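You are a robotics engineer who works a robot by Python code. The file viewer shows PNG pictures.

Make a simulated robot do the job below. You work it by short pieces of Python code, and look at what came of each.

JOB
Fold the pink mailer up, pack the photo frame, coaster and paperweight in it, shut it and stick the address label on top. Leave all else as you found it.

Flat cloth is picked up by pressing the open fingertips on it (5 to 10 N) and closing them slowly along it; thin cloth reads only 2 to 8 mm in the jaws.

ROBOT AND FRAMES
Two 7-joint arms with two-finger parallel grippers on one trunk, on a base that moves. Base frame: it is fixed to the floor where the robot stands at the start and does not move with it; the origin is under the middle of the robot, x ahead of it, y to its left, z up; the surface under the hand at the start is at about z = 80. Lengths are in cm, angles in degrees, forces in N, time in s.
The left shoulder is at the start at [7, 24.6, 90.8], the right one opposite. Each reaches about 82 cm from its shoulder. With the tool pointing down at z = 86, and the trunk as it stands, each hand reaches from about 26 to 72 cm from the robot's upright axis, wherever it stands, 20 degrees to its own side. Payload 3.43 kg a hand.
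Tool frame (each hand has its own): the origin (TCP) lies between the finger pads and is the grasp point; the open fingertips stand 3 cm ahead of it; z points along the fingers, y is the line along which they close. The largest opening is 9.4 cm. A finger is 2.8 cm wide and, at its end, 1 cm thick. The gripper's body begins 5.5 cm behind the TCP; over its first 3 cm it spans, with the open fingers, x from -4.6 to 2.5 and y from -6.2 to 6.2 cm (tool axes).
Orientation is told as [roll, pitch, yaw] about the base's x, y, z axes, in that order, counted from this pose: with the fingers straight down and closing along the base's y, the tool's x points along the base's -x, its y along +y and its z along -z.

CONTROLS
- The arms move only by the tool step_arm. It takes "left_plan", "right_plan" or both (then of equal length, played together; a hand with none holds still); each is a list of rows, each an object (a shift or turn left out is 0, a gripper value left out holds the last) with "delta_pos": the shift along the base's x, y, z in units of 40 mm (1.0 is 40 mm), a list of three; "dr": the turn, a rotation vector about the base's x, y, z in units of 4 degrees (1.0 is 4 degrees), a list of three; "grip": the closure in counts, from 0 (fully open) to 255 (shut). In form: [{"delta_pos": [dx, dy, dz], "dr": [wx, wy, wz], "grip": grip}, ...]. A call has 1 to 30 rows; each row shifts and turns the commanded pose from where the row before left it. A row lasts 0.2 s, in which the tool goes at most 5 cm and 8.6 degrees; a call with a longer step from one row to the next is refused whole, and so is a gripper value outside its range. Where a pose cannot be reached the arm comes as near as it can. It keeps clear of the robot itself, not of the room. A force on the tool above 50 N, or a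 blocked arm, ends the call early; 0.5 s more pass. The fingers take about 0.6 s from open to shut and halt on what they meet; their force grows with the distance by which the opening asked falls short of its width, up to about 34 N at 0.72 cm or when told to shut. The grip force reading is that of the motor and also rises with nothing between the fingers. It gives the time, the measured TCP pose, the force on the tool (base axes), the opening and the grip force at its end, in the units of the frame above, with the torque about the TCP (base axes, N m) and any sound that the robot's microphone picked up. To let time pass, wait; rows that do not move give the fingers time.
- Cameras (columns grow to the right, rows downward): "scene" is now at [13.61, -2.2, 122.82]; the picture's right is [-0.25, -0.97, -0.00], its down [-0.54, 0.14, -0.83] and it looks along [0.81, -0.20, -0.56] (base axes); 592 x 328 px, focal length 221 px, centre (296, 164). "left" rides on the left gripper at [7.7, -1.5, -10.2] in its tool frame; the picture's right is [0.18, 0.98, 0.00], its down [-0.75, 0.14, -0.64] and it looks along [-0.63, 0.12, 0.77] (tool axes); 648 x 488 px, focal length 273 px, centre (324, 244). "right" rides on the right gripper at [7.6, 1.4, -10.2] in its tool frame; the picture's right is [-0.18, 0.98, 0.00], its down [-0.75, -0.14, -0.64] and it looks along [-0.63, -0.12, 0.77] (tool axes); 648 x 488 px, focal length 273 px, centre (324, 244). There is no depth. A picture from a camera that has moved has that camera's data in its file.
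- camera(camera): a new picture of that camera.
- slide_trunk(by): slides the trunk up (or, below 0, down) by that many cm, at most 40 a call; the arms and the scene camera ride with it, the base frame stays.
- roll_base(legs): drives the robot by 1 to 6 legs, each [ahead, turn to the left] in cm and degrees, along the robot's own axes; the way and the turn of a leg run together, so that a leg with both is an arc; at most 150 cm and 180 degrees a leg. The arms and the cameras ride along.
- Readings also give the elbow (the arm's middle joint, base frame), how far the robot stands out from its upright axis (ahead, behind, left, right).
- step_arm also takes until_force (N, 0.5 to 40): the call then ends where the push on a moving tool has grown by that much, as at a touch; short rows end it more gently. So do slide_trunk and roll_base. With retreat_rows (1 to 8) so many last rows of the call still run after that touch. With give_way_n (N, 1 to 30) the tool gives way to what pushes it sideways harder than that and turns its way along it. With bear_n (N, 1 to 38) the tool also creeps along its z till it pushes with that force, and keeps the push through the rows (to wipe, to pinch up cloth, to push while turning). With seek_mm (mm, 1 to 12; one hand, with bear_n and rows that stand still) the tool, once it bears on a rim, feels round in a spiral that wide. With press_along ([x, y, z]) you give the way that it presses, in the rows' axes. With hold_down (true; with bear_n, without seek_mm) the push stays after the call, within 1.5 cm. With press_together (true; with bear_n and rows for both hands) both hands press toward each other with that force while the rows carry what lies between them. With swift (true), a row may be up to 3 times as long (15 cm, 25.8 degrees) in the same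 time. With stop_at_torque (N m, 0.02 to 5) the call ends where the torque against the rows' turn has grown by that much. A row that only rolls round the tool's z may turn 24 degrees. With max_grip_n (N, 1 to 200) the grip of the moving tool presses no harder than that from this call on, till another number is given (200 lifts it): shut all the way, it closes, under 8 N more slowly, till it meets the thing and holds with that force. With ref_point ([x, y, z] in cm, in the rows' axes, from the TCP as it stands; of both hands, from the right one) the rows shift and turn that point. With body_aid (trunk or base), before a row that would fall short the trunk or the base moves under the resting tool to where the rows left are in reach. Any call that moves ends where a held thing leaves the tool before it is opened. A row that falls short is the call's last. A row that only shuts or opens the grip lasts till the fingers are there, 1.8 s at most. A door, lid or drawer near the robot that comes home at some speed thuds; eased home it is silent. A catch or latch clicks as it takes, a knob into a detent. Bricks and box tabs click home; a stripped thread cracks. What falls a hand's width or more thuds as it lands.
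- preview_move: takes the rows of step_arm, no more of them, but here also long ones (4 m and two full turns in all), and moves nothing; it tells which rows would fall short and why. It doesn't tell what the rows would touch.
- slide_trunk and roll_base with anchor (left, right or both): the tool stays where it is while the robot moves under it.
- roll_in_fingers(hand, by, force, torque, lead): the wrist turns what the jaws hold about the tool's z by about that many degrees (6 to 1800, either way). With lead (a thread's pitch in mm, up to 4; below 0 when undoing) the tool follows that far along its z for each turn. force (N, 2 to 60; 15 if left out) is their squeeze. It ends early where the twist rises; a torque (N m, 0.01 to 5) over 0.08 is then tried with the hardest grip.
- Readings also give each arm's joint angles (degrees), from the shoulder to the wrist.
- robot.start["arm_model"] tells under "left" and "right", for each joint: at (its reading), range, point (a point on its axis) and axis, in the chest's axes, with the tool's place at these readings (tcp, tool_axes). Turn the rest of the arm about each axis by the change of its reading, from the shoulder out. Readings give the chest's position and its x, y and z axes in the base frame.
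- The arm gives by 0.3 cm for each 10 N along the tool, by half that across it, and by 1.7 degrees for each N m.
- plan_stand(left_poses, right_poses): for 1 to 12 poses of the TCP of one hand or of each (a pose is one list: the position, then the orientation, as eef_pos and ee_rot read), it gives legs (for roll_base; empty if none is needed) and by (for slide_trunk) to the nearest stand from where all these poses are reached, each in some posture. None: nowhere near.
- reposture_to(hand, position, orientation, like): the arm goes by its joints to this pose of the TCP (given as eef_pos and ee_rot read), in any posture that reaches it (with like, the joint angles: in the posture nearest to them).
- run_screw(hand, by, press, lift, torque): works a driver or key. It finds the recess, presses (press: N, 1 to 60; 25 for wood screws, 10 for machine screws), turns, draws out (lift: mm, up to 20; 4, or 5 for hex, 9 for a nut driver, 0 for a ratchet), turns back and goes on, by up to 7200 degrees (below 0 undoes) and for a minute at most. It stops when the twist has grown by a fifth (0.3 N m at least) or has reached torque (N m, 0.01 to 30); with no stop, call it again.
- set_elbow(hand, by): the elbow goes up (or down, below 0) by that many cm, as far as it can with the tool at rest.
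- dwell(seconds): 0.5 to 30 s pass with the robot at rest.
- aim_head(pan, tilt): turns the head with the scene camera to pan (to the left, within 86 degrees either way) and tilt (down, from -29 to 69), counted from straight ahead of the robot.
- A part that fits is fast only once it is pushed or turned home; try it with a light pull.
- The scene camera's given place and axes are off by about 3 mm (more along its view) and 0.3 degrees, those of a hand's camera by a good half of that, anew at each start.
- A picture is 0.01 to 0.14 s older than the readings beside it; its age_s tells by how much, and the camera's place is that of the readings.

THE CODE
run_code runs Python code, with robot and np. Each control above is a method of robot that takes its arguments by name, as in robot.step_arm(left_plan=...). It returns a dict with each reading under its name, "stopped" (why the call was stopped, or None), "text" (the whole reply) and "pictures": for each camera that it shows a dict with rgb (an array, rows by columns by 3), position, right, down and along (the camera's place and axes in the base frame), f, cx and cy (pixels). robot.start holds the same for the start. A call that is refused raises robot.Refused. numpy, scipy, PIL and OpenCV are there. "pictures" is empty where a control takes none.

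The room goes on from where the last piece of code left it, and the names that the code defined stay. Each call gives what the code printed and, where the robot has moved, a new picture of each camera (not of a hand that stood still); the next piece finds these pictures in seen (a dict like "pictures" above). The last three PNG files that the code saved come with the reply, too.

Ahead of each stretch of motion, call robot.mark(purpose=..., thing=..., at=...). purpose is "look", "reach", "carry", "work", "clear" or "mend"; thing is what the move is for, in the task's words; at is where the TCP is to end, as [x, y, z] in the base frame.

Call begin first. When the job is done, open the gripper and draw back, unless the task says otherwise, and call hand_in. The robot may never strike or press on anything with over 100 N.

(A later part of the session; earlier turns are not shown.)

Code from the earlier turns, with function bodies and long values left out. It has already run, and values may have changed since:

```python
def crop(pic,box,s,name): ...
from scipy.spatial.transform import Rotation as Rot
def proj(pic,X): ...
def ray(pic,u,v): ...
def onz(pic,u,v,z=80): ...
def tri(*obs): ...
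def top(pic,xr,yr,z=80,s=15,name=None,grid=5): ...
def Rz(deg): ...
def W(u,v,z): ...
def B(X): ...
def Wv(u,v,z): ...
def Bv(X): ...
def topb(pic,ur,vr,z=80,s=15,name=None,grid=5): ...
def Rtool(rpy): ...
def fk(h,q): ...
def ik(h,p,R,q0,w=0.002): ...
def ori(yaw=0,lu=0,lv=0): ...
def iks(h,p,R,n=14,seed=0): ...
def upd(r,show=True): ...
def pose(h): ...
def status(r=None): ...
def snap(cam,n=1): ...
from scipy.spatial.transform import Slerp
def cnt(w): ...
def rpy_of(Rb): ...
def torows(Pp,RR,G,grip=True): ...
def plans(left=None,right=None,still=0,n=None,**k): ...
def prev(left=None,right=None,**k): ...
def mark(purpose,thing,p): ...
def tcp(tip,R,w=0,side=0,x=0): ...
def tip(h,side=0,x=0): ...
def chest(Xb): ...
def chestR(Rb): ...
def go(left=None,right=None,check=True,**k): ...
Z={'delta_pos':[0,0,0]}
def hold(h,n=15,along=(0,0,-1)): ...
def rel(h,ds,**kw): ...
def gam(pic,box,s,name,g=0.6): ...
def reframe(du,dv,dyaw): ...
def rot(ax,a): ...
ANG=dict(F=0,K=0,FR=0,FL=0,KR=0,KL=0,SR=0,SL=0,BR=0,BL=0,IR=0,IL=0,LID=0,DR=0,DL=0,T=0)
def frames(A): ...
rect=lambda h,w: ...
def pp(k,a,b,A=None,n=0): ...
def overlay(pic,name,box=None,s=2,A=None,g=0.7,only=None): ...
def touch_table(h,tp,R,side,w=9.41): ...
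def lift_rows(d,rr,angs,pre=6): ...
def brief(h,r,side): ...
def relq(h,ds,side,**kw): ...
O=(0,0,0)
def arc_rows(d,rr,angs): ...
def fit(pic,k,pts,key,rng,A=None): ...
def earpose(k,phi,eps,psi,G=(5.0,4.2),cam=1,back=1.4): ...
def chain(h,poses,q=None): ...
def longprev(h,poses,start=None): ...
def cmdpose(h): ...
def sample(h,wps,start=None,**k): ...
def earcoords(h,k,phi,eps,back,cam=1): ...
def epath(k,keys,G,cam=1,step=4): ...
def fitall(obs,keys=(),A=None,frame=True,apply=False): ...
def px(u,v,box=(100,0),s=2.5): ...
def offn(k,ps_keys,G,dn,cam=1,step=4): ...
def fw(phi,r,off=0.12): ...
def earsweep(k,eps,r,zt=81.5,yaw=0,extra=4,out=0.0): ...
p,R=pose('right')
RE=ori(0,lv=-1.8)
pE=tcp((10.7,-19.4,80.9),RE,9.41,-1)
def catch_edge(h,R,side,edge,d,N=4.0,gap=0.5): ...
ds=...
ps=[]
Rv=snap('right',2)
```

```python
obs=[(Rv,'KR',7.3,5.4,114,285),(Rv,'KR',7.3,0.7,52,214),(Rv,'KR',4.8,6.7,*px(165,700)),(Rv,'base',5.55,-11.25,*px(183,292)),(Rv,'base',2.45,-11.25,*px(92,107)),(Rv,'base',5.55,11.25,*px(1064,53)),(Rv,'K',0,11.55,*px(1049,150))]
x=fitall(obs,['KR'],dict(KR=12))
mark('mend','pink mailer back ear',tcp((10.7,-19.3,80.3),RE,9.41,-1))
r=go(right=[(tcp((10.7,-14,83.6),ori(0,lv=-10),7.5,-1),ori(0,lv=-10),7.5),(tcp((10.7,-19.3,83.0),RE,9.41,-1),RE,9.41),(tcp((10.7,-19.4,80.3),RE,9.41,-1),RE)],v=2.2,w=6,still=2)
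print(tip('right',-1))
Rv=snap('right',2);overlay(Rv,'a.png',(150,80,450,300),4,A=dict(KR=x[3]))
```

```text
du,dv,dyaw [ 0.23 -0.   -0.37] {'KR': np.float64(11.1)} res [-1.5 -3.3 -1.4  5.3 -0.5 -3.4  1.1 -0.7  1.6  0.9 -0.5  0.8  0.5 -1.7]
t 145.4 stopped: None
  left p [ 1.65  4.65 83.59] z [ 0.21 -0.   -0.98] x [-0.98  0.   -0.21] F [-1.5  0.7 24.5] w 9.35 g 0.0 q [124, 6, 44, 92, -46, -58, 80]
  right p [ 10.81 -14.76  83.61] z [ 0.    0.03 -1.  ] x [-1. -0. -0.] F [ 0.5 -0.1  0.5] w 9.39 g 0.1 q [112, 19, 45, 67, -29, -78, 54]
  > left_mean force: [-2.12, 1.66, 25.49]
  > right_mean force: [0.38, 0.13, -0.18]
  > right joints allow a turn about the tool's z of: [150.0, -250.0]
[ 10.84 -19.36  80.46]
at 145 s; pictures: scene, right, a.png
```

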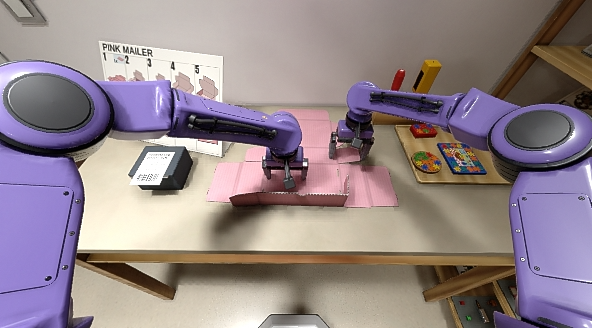

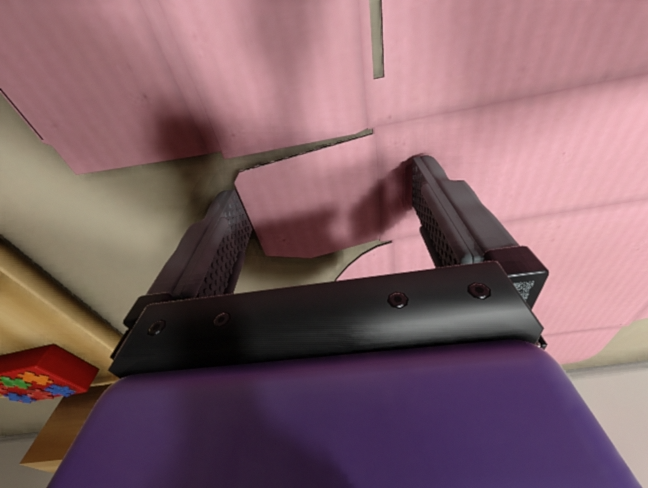

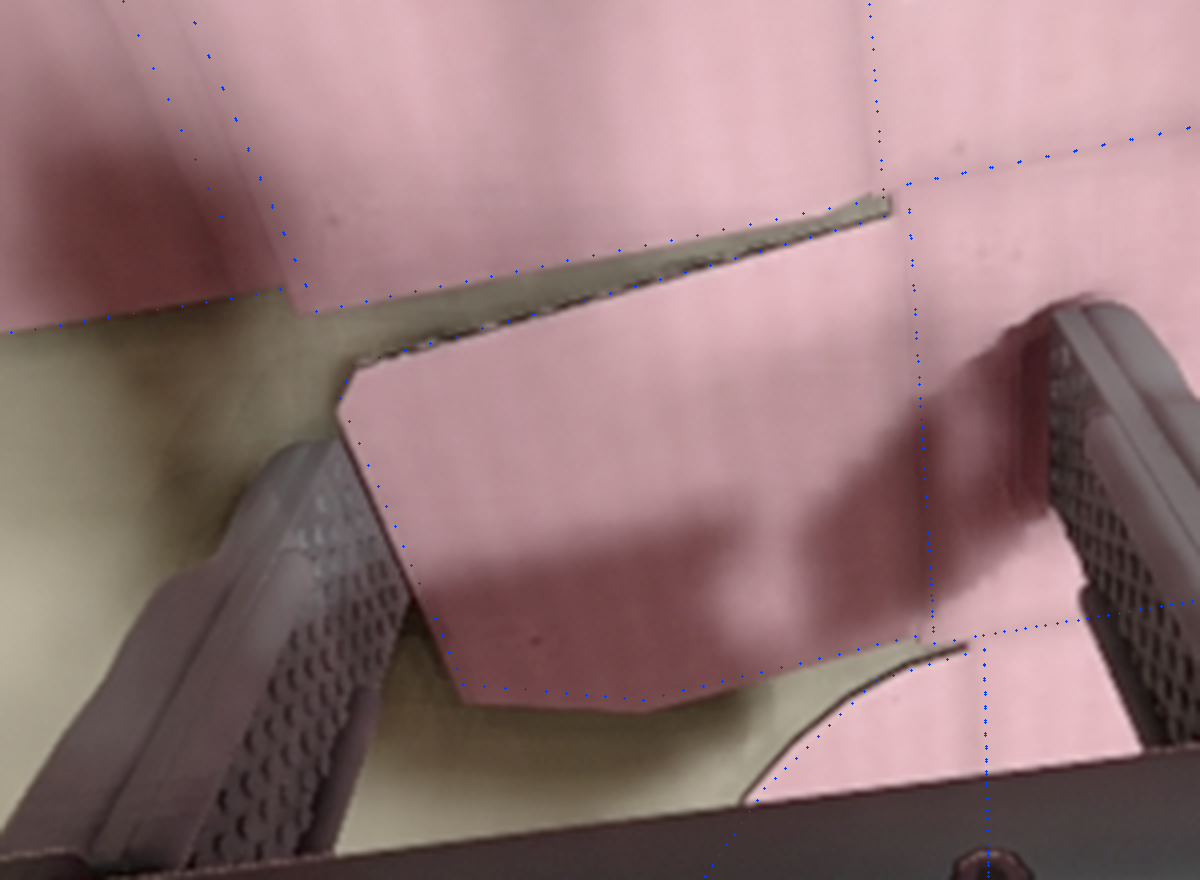

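```python
mark('work','pink mailer back ear',tcp((10.7,-12.6,85.1),RE,9.41,-1))
ds=[np.array([0,0.5,0]),np.array([0,0.25,0]),np.array([0,0.12,0.05])]+[d+[0,0.05,0] for d in arc_rows((0,1,0),7.3,[12.5,17,23,30,37,44,51,58])]+[np.array([0,0.8,0.1]),np.array([0,0.8,0]),np.array([0,0.8,-0.1])]
r=relq('right',ds,-1)
gam(snap('right',2),(100,60,500,300),3,'a.png')
```

```text
t 148.4 tip [ 10.8  -12.6   85.08] Fmean None F [ 0.12 -1.    0.1 ]
at 148 s; pictures: scene, right, a.png
```

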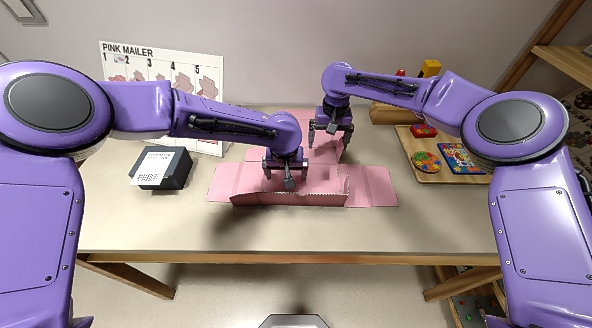

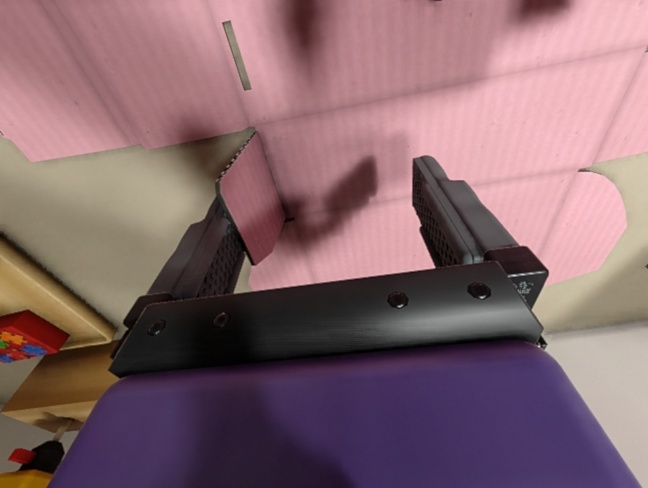

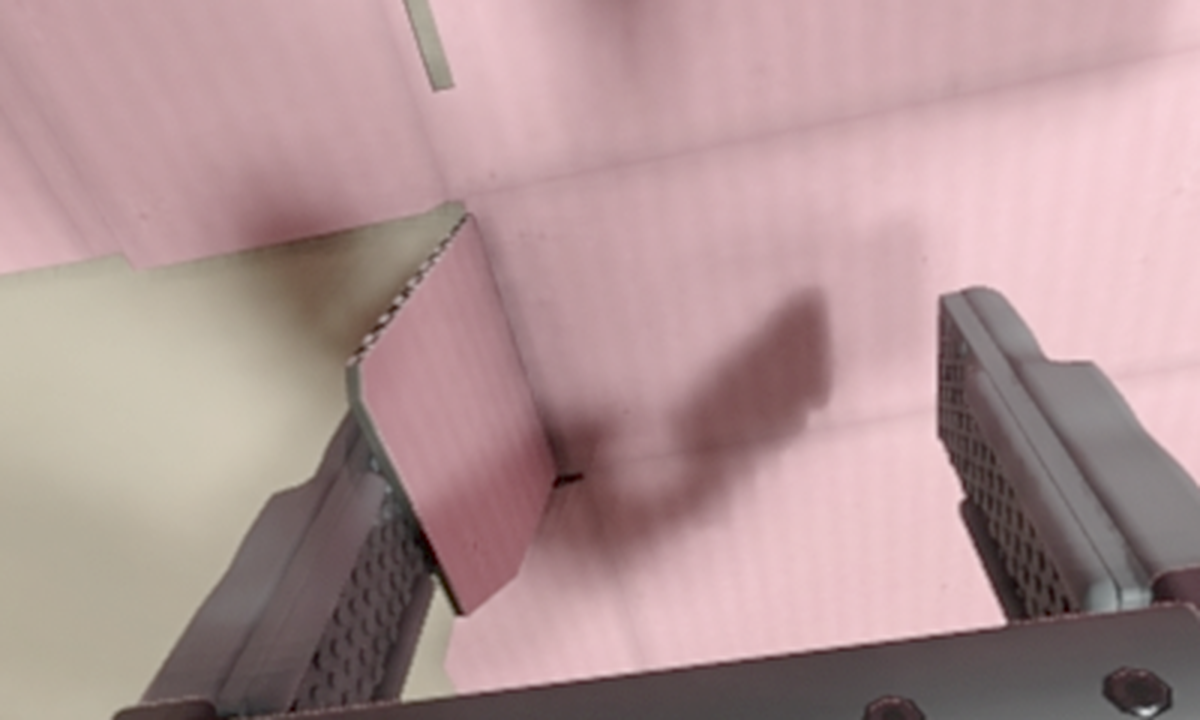

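```python
mark('work','pink mailer back ear',ps[-1][0])
r=go(right=ps,v=1.0,w=4,still=2)
r=upd(robot.dwell(seconds=8),False)
Rv=snap('right',2);overlay(Rv,'a.png',(100,0,648,320),2.5,A=dict(KR=140))
```

```text
t 150.3 stopped: None
  left p [ 1.65  4.65 83.59] z [ 0.21 -0.   -0.98] x [-0.98  0.   -0.21] F [-1.5  1.  25.7] w 9.35 g 0.1 q [124, 6, 44, 92, -47, -58, 80]
  right p [10.66 -6.4  86.99] z [-0.    0.34 -0.94] x [-1. -0.  0.] F [1.  0.2 1.5] w 5.03 g 0.0 q [110, 19, 54, 65, -21, -74, 50]
  > left_mean force: [-1.28, 1.43, 25.06]
  > right_mean force: [-0.04, -0.38, 0.79]
  > right joints allow a turn about the tool's z of: [150.0, -240.0]
at 158 s; pictures: scene, right, a.png
```

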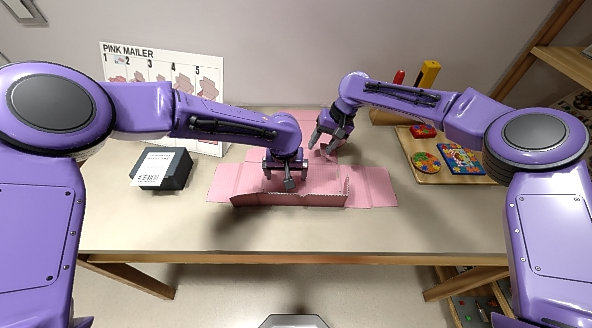

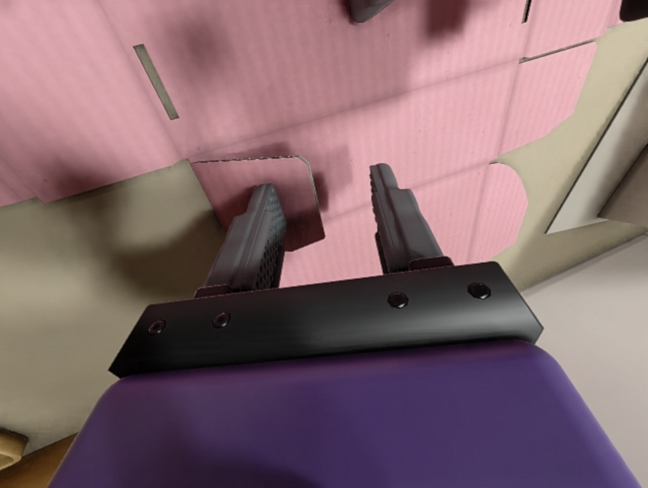

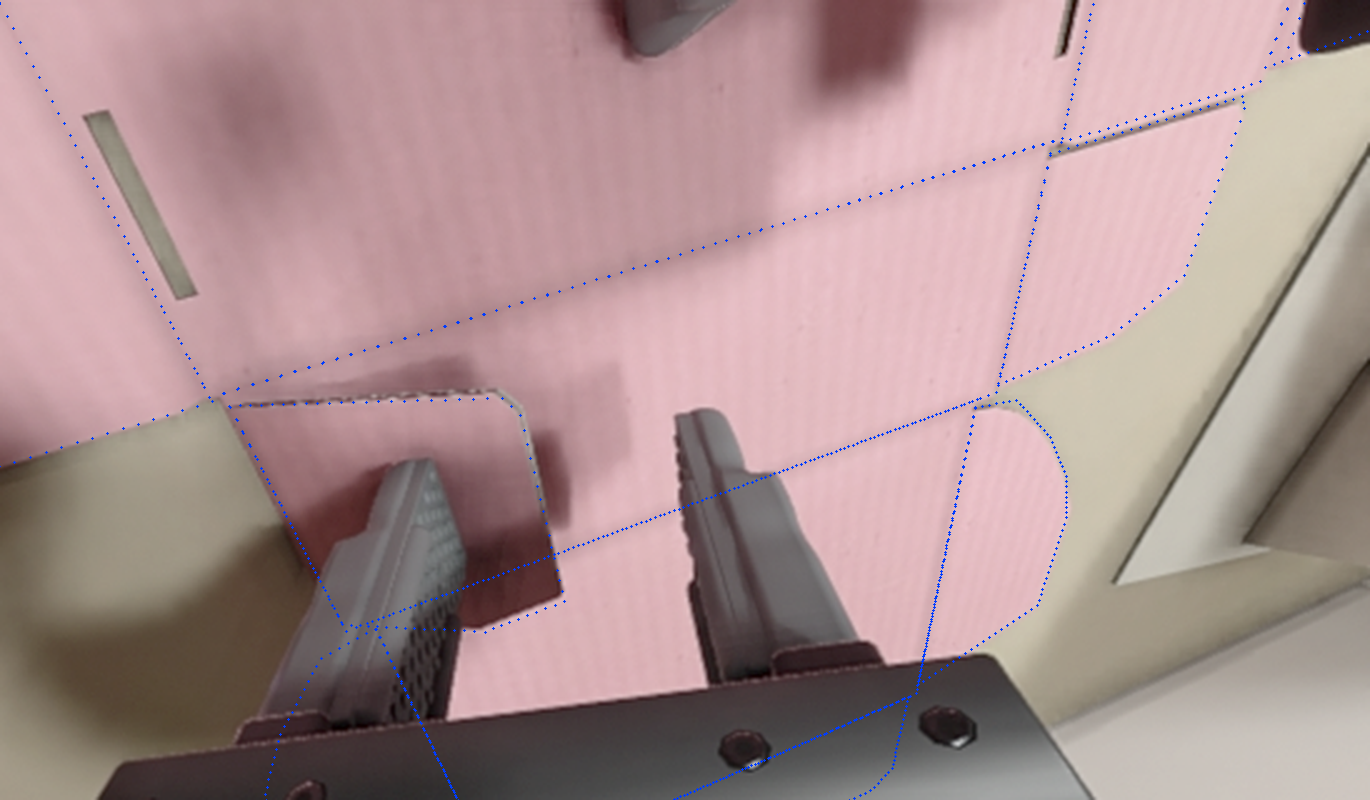

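```python
ANG.update(KR=85)
RH=ori(0,lu=-10)
pH=tcp((1.8,-3.0,80.75),RH)
REL=ori(0,lv=1.8)
pEL=tcp((10.8,19.4,80.9),REL,9.41,1)
pl,Rl=pose('left');pr,Rr_=pose('right')
mark('reach','pink mailer back ear',pEL)
Lw=[(pl+[0,0,1.6],Rl),(pl+[3,5,2.5],ori(0,lu=-7)),(pEL+[-0.5,-0.5,1.2],REL),(pEL,REL)]
Rw=[(pr+[0,-1.8,2.2],Rr_),(pr+[-0.3,-3.2,4.6],ori(0,lv=-14)),(pr+[-5,-1.0,4.3],ori(0,lu=-5,lv=-6),8),(pH+[0,0,3.5],RH,9.41),(pH,RH)]
r=go(Lw,Rw,v=2.2,w=6,smooth=.3)
mark('work','pink mailer',pH)
r=go(right=[(pH+[0,0,-1.0],RH)],v=0.25,until_force=6,show=False,check=False)
r=upd(robot.step_arm(right_plan=[Z]*5,bear_n=27,hold_down=True,press_along=[0,0,-1]))
Lv=snap('left',2);overlay(Lv,'a.png',(0,0,548,320),2.5)
overlay(snap('scene',2),'b.png',(200,110,460,240),5)
```

```text
t 161.5 stopped: None
  left p [10.86 14.8  83.45] z [-0.   -0.03 -1.  ] x [-1. -0.  0.] F [ 0.  -0.1  0.7] w 9.4 g 0.0 q [110, 13, 48, 62, -28, -81, 56]
  right p [ 1.26 -2.86 83.77] z [ 0.17  0.   -0.99] x [-0.99 -0.   -0.17] F [-0.3 -0.7  0. ] w 9.23 g 0.0 q [126, 9, 42, 95, -44, -58, 79]
  > left joints allow a turn about the tool's z of: [250.0, -150.0]
  > right joints allow a turn about the tool's z of: [120.0, -270.0]
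t 164.2 stopped: None
  left p [10.62 14.75 83.54] z [-0.   -0.03 -1.  ] x [-1.  0. -0.] F [ 0.  -0.2 -0.1] w 9.4 g 0.0 q [110, 13, 48, 62, -28, -81, 56]
  right p [ 1.32 -2.94 83.43] z [ 0.18 -0.   -0.98] x [-0.98 -0.   -0.18] F [ 1.4 -3.9 27. ] w 9.23 g 0.1 q [126, 8, 42, 94, -44, -57, 79]
  > left_mean force: [0.16, -0.07, 0.12]
  > right_mean force: [1.05, -2.66, 18.52]
  > right joints allow a turn about the tool's z of: [120.0, -270.0]
at 164 s; pictures: scene, right, left, a.png, b.png
```

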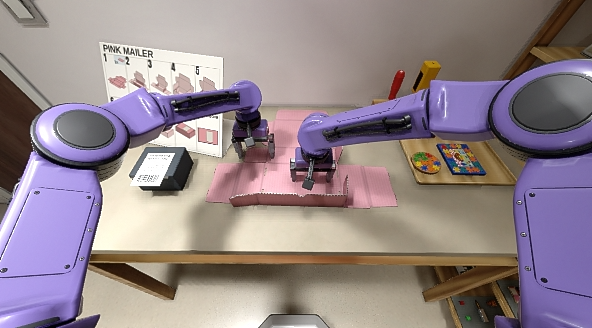

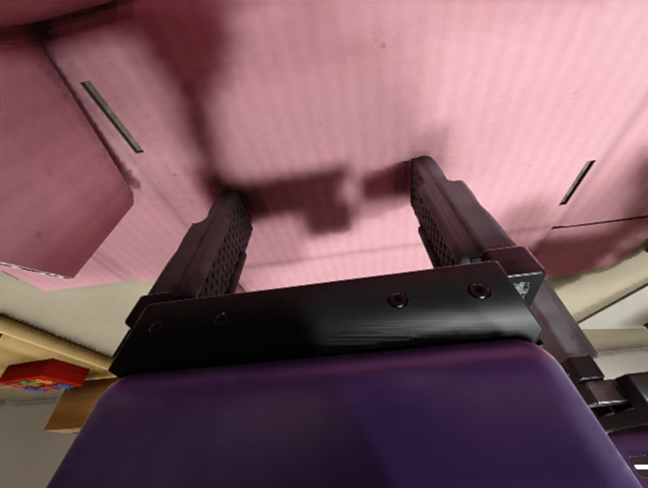

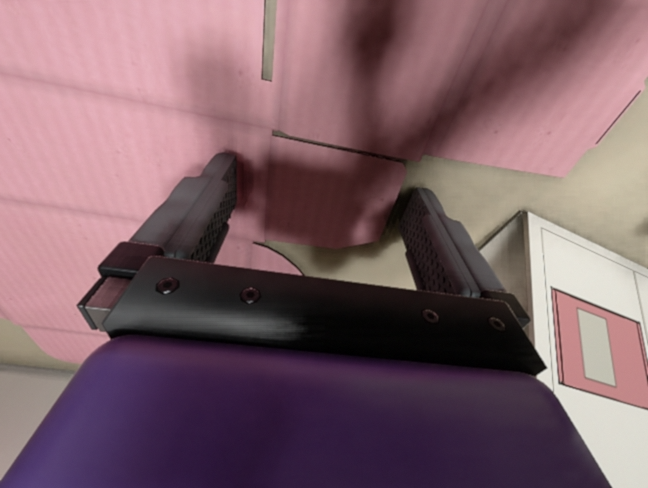

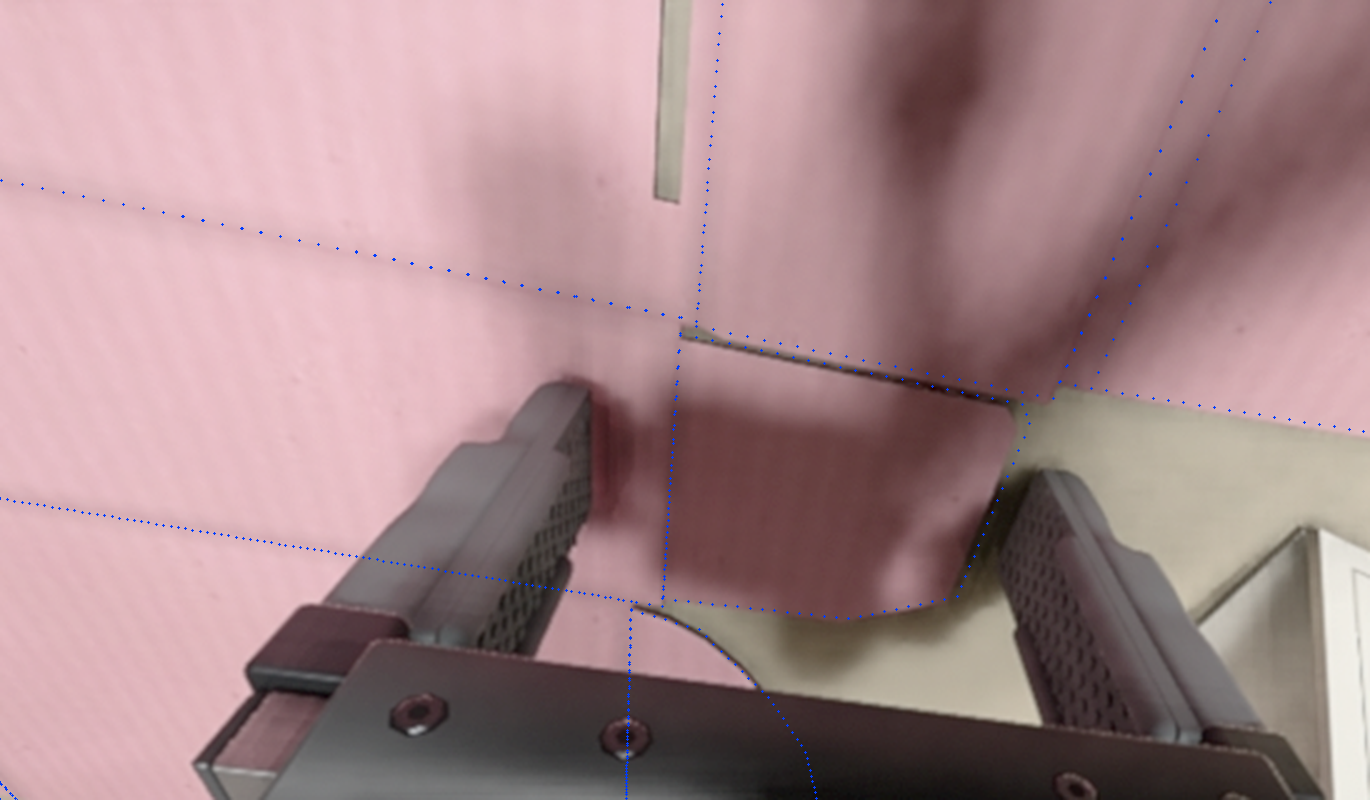

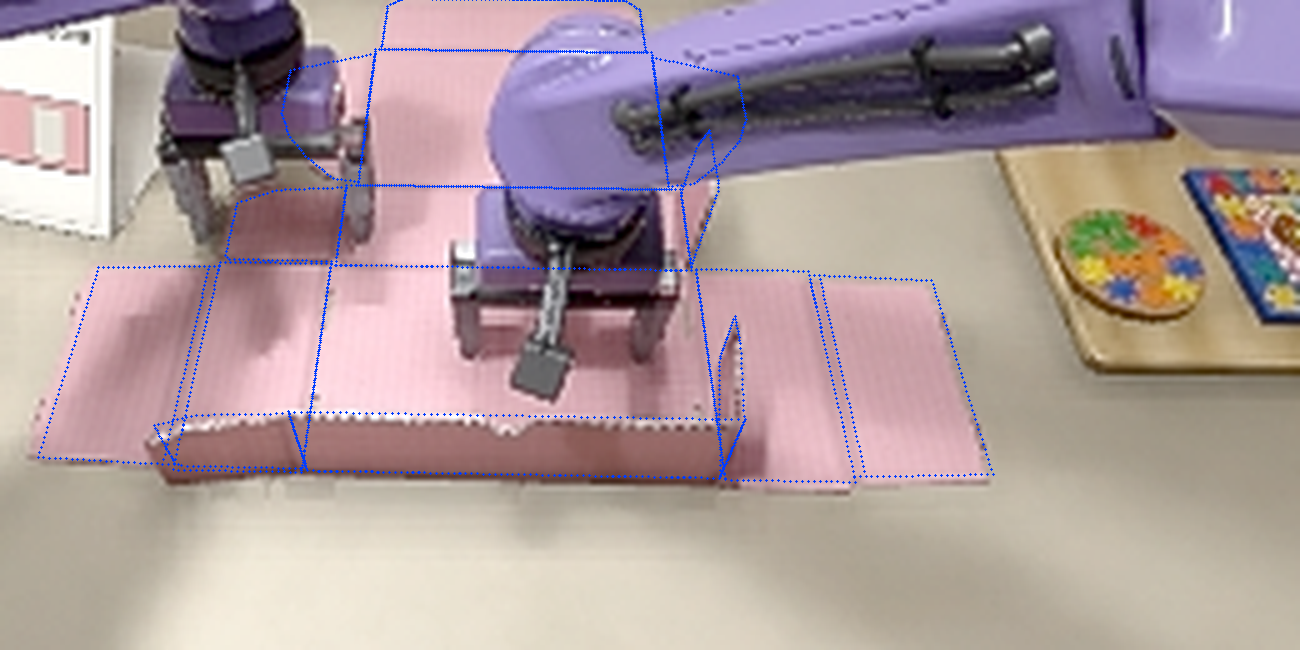

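```python
CARDPIC=Lv
mark('work','pink mailer back ear',tcp((10.7,18.2,82.5),REL,9.41,1))
r=catch_edge('left',REL,1,(10.7,18.75),(0,-1,0),N=4.5,gap=0.55)
D=np.array([0,-1.,0])
ds=[np.array([0,0,0.12])]+[d+0.03*D for d in arc_rows(D,7.3,[0,2,5,9,14,20])]+[O]*3
r=relq('left',ds,1)
gam(snap('left',2),(250,90,470,280),5,'a.png')
```

```text
table [10.83 19.47 80.  ] True
t 168.7 tip [10.98 18.62 80.08] Fmean [-1.57  5.56  3.22] F [-1.79  6.26  3.4 ] 
t 170.6 tip [10.89 18.25 82.71] Fmean [0.73 7.3  1.76] F [1.51 7.09 1.7 ]
at 171 s; pictures: scene, left, a.png
```

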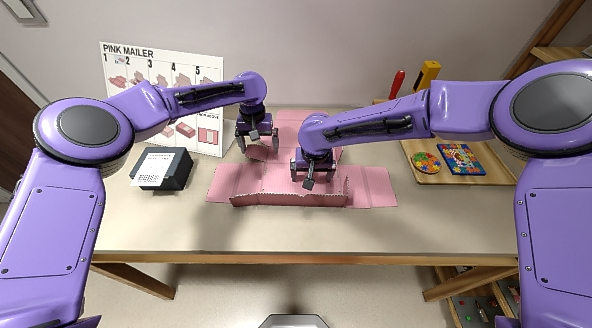

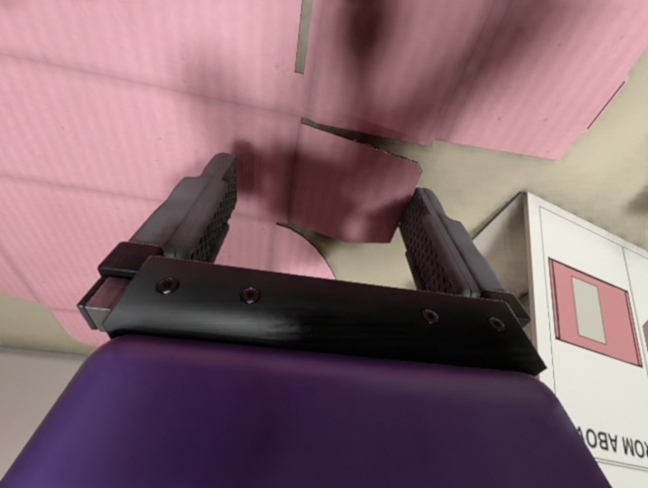

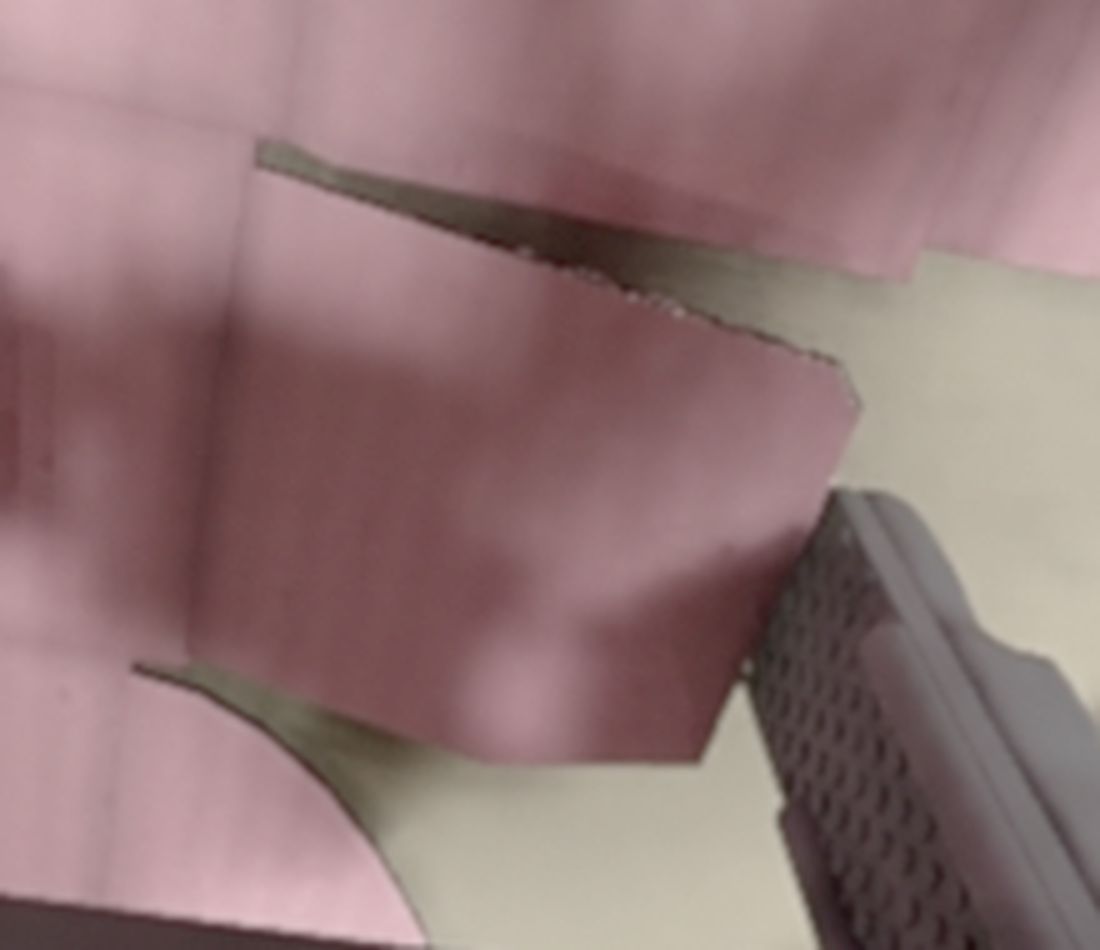

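```python
ds=[d+0.05*D for d in arc_rows(D,7.3,[20.5,27,34,41,48,54,59])]+[0.8*D+[0,0,0.1],0.85*D+[0,0,-0.5],0.85*D+[0,0,-0.7]]
mark('work','pink mailer back ear',tcp((10.7,12.4,85.1),REL,9.41,1))
r=relq('left',ds,1)
gam(snap('left',2),(150,40,550,300),3,'a.png')
```

```text
t 172.9 tip [10.87 11.96 85.14] Fmean None F [-1.27  0.64  1.1 ]
at 173 s; pictures: scene, left, a.png
```

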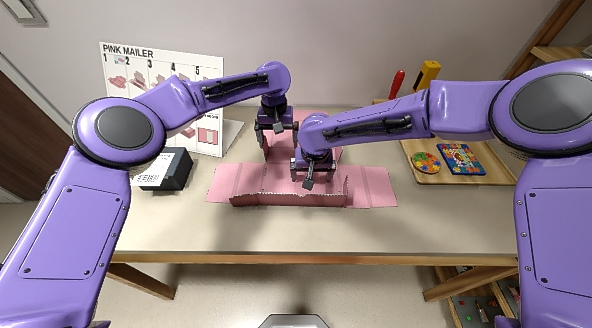

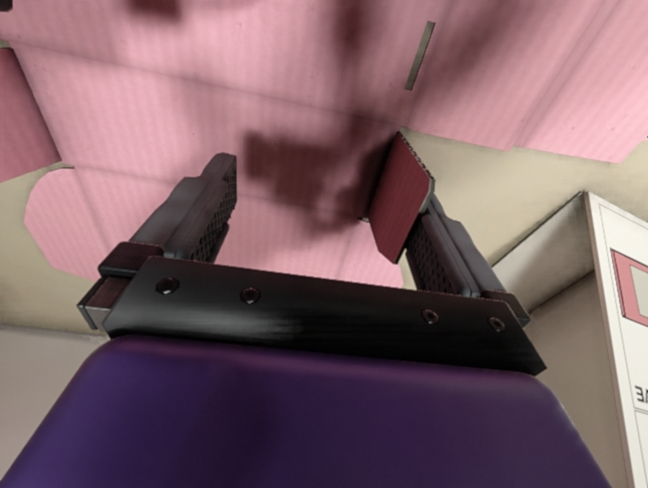

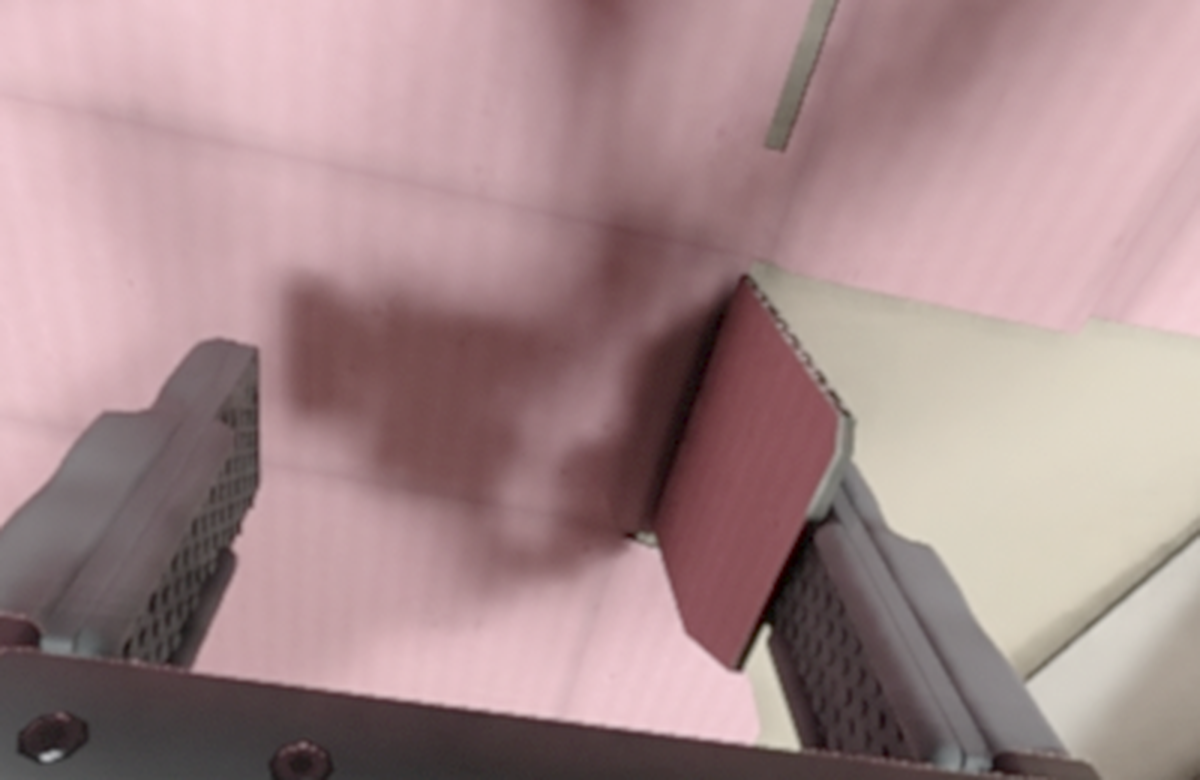

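```python
def overarc(a,t,u=10.8,r=5.15):
    R=ori(0,lv=1.8+20*t);w=9.41-4.4*t;A_=np.radians(a)
    return (tcp((u,11.5+r*np.cos(A_)+0.12*np.sin(A_),80.0+r*np.sin(A_)-0.12*np.cos(A_)),R,w,1),R,w)
ps=[overarc(a,(a-85)/55) for a in (95,105,115,125,133,140)]
mark('work','pink mailer back ear',ps[-1][0])
r=go(left=ps,v=1.0,w=4,still=2)
Lv=snap('left',2);overlay(Lv,'b.png',(0,0,548,320),2.5,A=dict(KL=140))
r=upd(robot.dwell(seconds=8),False)
GK=(5.5,4.9)
pg,Rg=earpose('KL',0,87,6,G=GK,cam=-1,back=2.25)
ps=[]
for a,t in((128,.2),(115,.42),(102,.64),(90,.85)):
    R=Slerp([0,1],Rot.from_matrix([ori(0,lv=21.8),Rg]))(t).as_matrix();w=5-2.2*t;A_=np.radians(a);rr_=5.15-0.3*t
    ps.append((tcp((10.8+1.6*t,11.5+rr_*np.cos(A_)+0.12*np.sin(A_),80.0+rr_*np.sin(A_)),R,w,1),R,w))
ps.append((pg,Rg,2.0))
mark('reach','pink mailer back wall',pg)
r=go(left=ps,v=1.2,w=5,still=2)
Lv=snap('left',2);overlay(Lv,'a.png',(0,0,548,320),2.5,A=dict(KL=86))
print(earcoords('left','KL',0,87,2.25))
```

```text
t 174.5 stopped: None
  left p [10.74  6.33 87.22] z [ 0.01 -0.37 -0.93] x [-1.   -0.01 -0.01] F [0.  0.8 0.7] w 5.04 g 0.2 q [108, 14, 56, 60, -19, -74, 50]
  right p [ 1.3  -2.93 83.43] z [ 0.18  0.   -0.98] x [-0.98 -0.   -0.18] F [ 3.3 -3.4 27. ] w 9.23 g 0.0 q [126, 8, 42, 95, -44, -57, 79]
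  > left_mean force: [0.4, 0.06, 0.31]
  > right_mean force: [1.15, -4.16, 27.21]
  > left joints allow a turn about the tool's z of: [240.0, -150.0]
t 184.3 stopped: None
  left p [12.8  12.06 87.69] z [-0.11 -0.06 -0.99] x [-0.99  0.01  0.11] F [ 0.3 -0.5 -0.2] w 1.94 g 0.1 q [104, 2, 50, 36, -12, -102, 56]
  right p [ 1.29 -2.93 83.43] z [ 0.18  0.   -0.98] x [-0.98 -0.   -0.18] F [ 2.  -3.8 27.3] w 9.23 g 0.1 q [126, 8, 42, 95, -44, -57, 79]
  > left_mean force: [-0.29, 0.34, -0.23]
  > right_mean force: [1.61, -3.89, 27.04]
  > left joints allow a turn about the tool's z of: [240.0, -130.0]
(array([ 5.39,  4.95, -0.09]), np.float64(6.310406605579829), np.float64(-0.37854154798186057), np.float64(-0.029071420154582927))
at 184 s; pictures: scene, left, b.png, a.png
```

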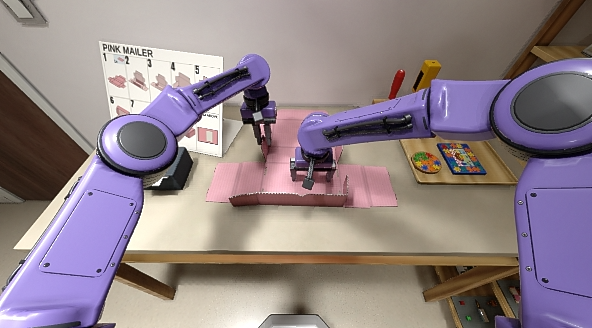

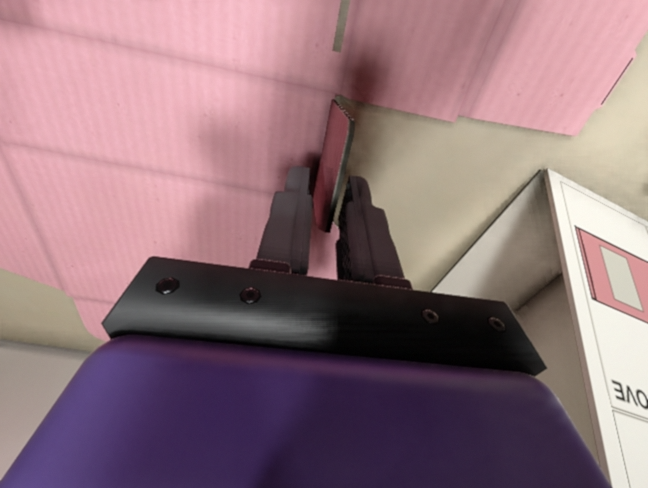

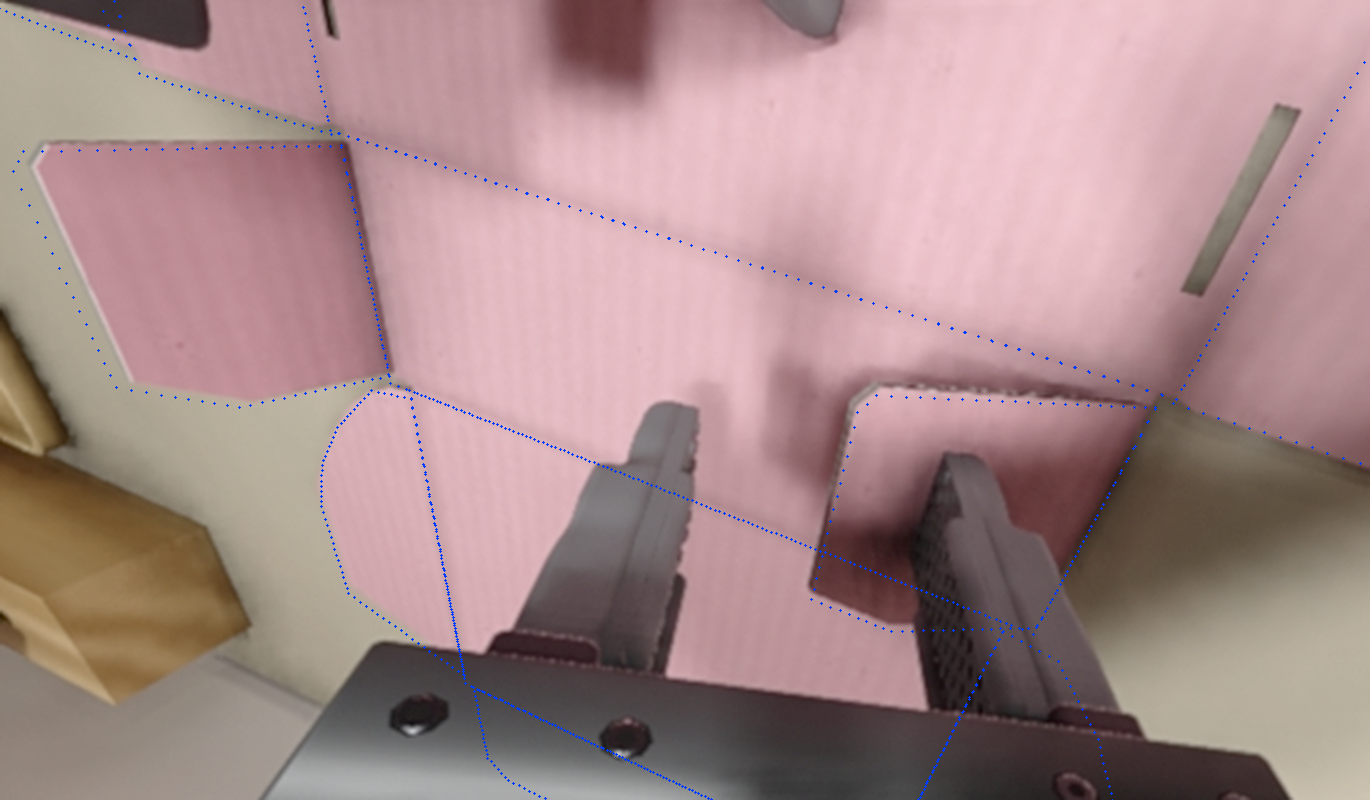

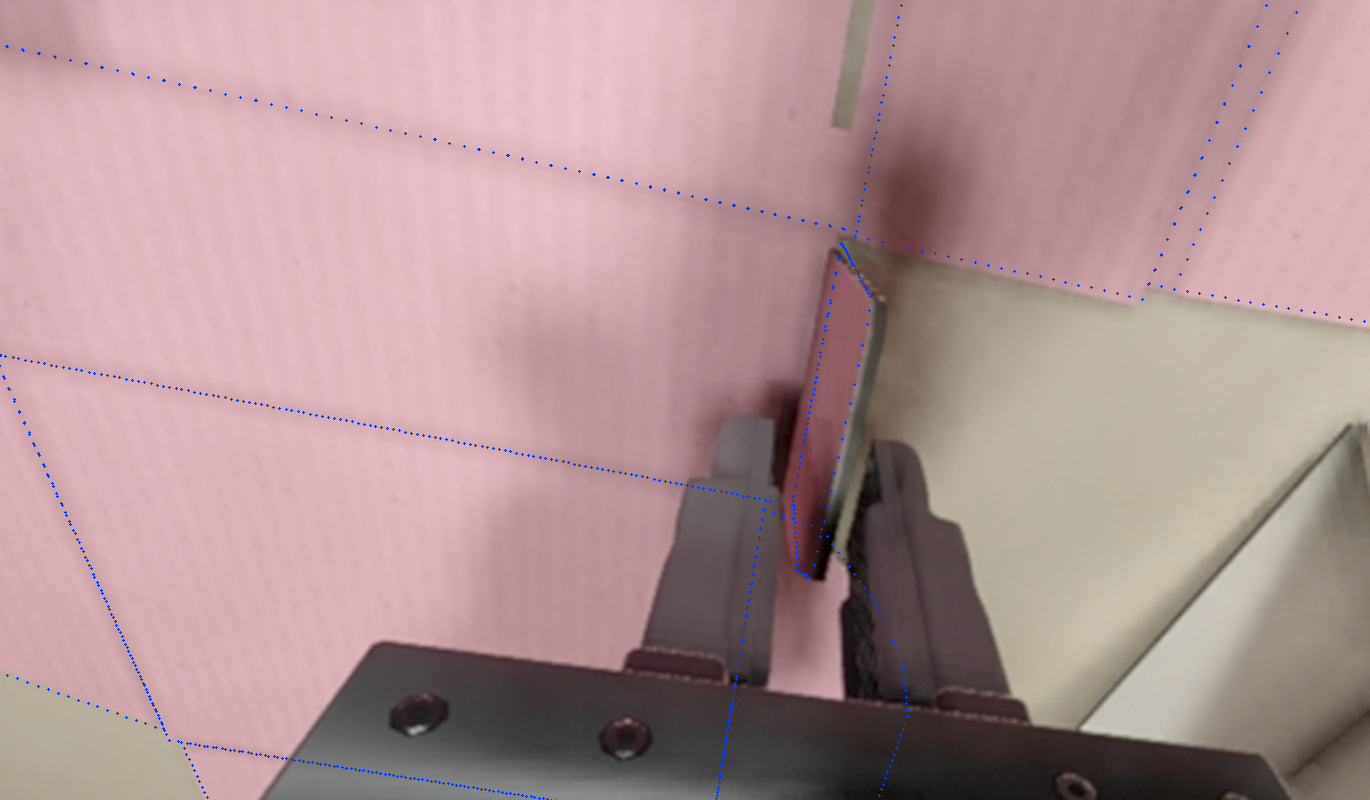

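```python
reframe(0.1,-0.1,0);ANG.update(KL=85,KR=87)
pg,Rg=earpose('KL',0,87,6,G=GK,cam=-1,back=2.45)
r=go(left=[(pg,Rg,0)],n=2,max_grip_n=11,still=7)
GK=tuple(earcoords('left','KL',0,87,2.35)[0][:2]);print(GK)
ps=epath('KL',[(0,87,6,2.35),(20,87,18,2.35),(48,87,40,2.3)],GK,cam=-1)
mark('work','pink mailer back wall',ps[-1][0])
r=go(left=ps,v=0.9,w=5,until_force=14,still=3)
print(r['left_torque'])
Lv=snap('left',2);overlay(Lv,'a.png',(0,0,548,320),2.5,A=dict(K=45,LID=-6,KL=87))
overlay(snap('scene',2),'b.png',(200,70,460,240),5,A=dict(K=45,LID=-6,KL=87))
```

```text
t 186.5 stopped: None
  left p [12.75 11.88 88.02] z [-0.1  -0.05 -0.99] x [-0.99  0.01  0.1 ] F [-0.5  0.9  1.3] w 0.21 g 11.6 q [104, 1, 50, 36, -12, -102, 56]
  right p [ 1.19 -2.83 83.43] z [ 0.18  0.   -0.98] x [-0.98 -0.   -0.18] F [ 2.4 -3.7 26. ] w 9.23 g 0.0 q [126, 8, 42, 95, -44, -57, 79]
  > left_mean force: [0.32, 0.09, 0.26]
  > right_mean force: [1.71, -3.85, 27.0]
  > left joints allow a turn about the tool's z of: [240.0, -130.0]
(np.float64(5.609056508247003), np.float64(4.903251381426193))
t 190.0 stopped: None
  left p [ 6.68 11.97 89.66] z [ 0.15 -0.04 -0.99] x [-0.99  0.03 -0.15] F [5.8 2.4 0.3] w 0.21 g 12.0 q [124, 18, 47, 83, -36, -71, 64]
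  right p [ 1.16 -2.82 83.38] z [ 0.18  0.   -0.98] x [-0.98 -0.01 -0.18] F [-1.8 -2.  28.5] w 9.23 g 0.0 q [126, 8, 42, 95, -44, -57, 79]
  > left_mean force: [6.59, 0.05, 1.26]
  > right_mean force: [-1.01, -1.9, 28.36]
  > left joints allow a turn about the tool's z of: [260.0, -150.0]
[0.01, -0.28, 0.11]
at 190 s; pictures: scene, left, a.png, b.png
```

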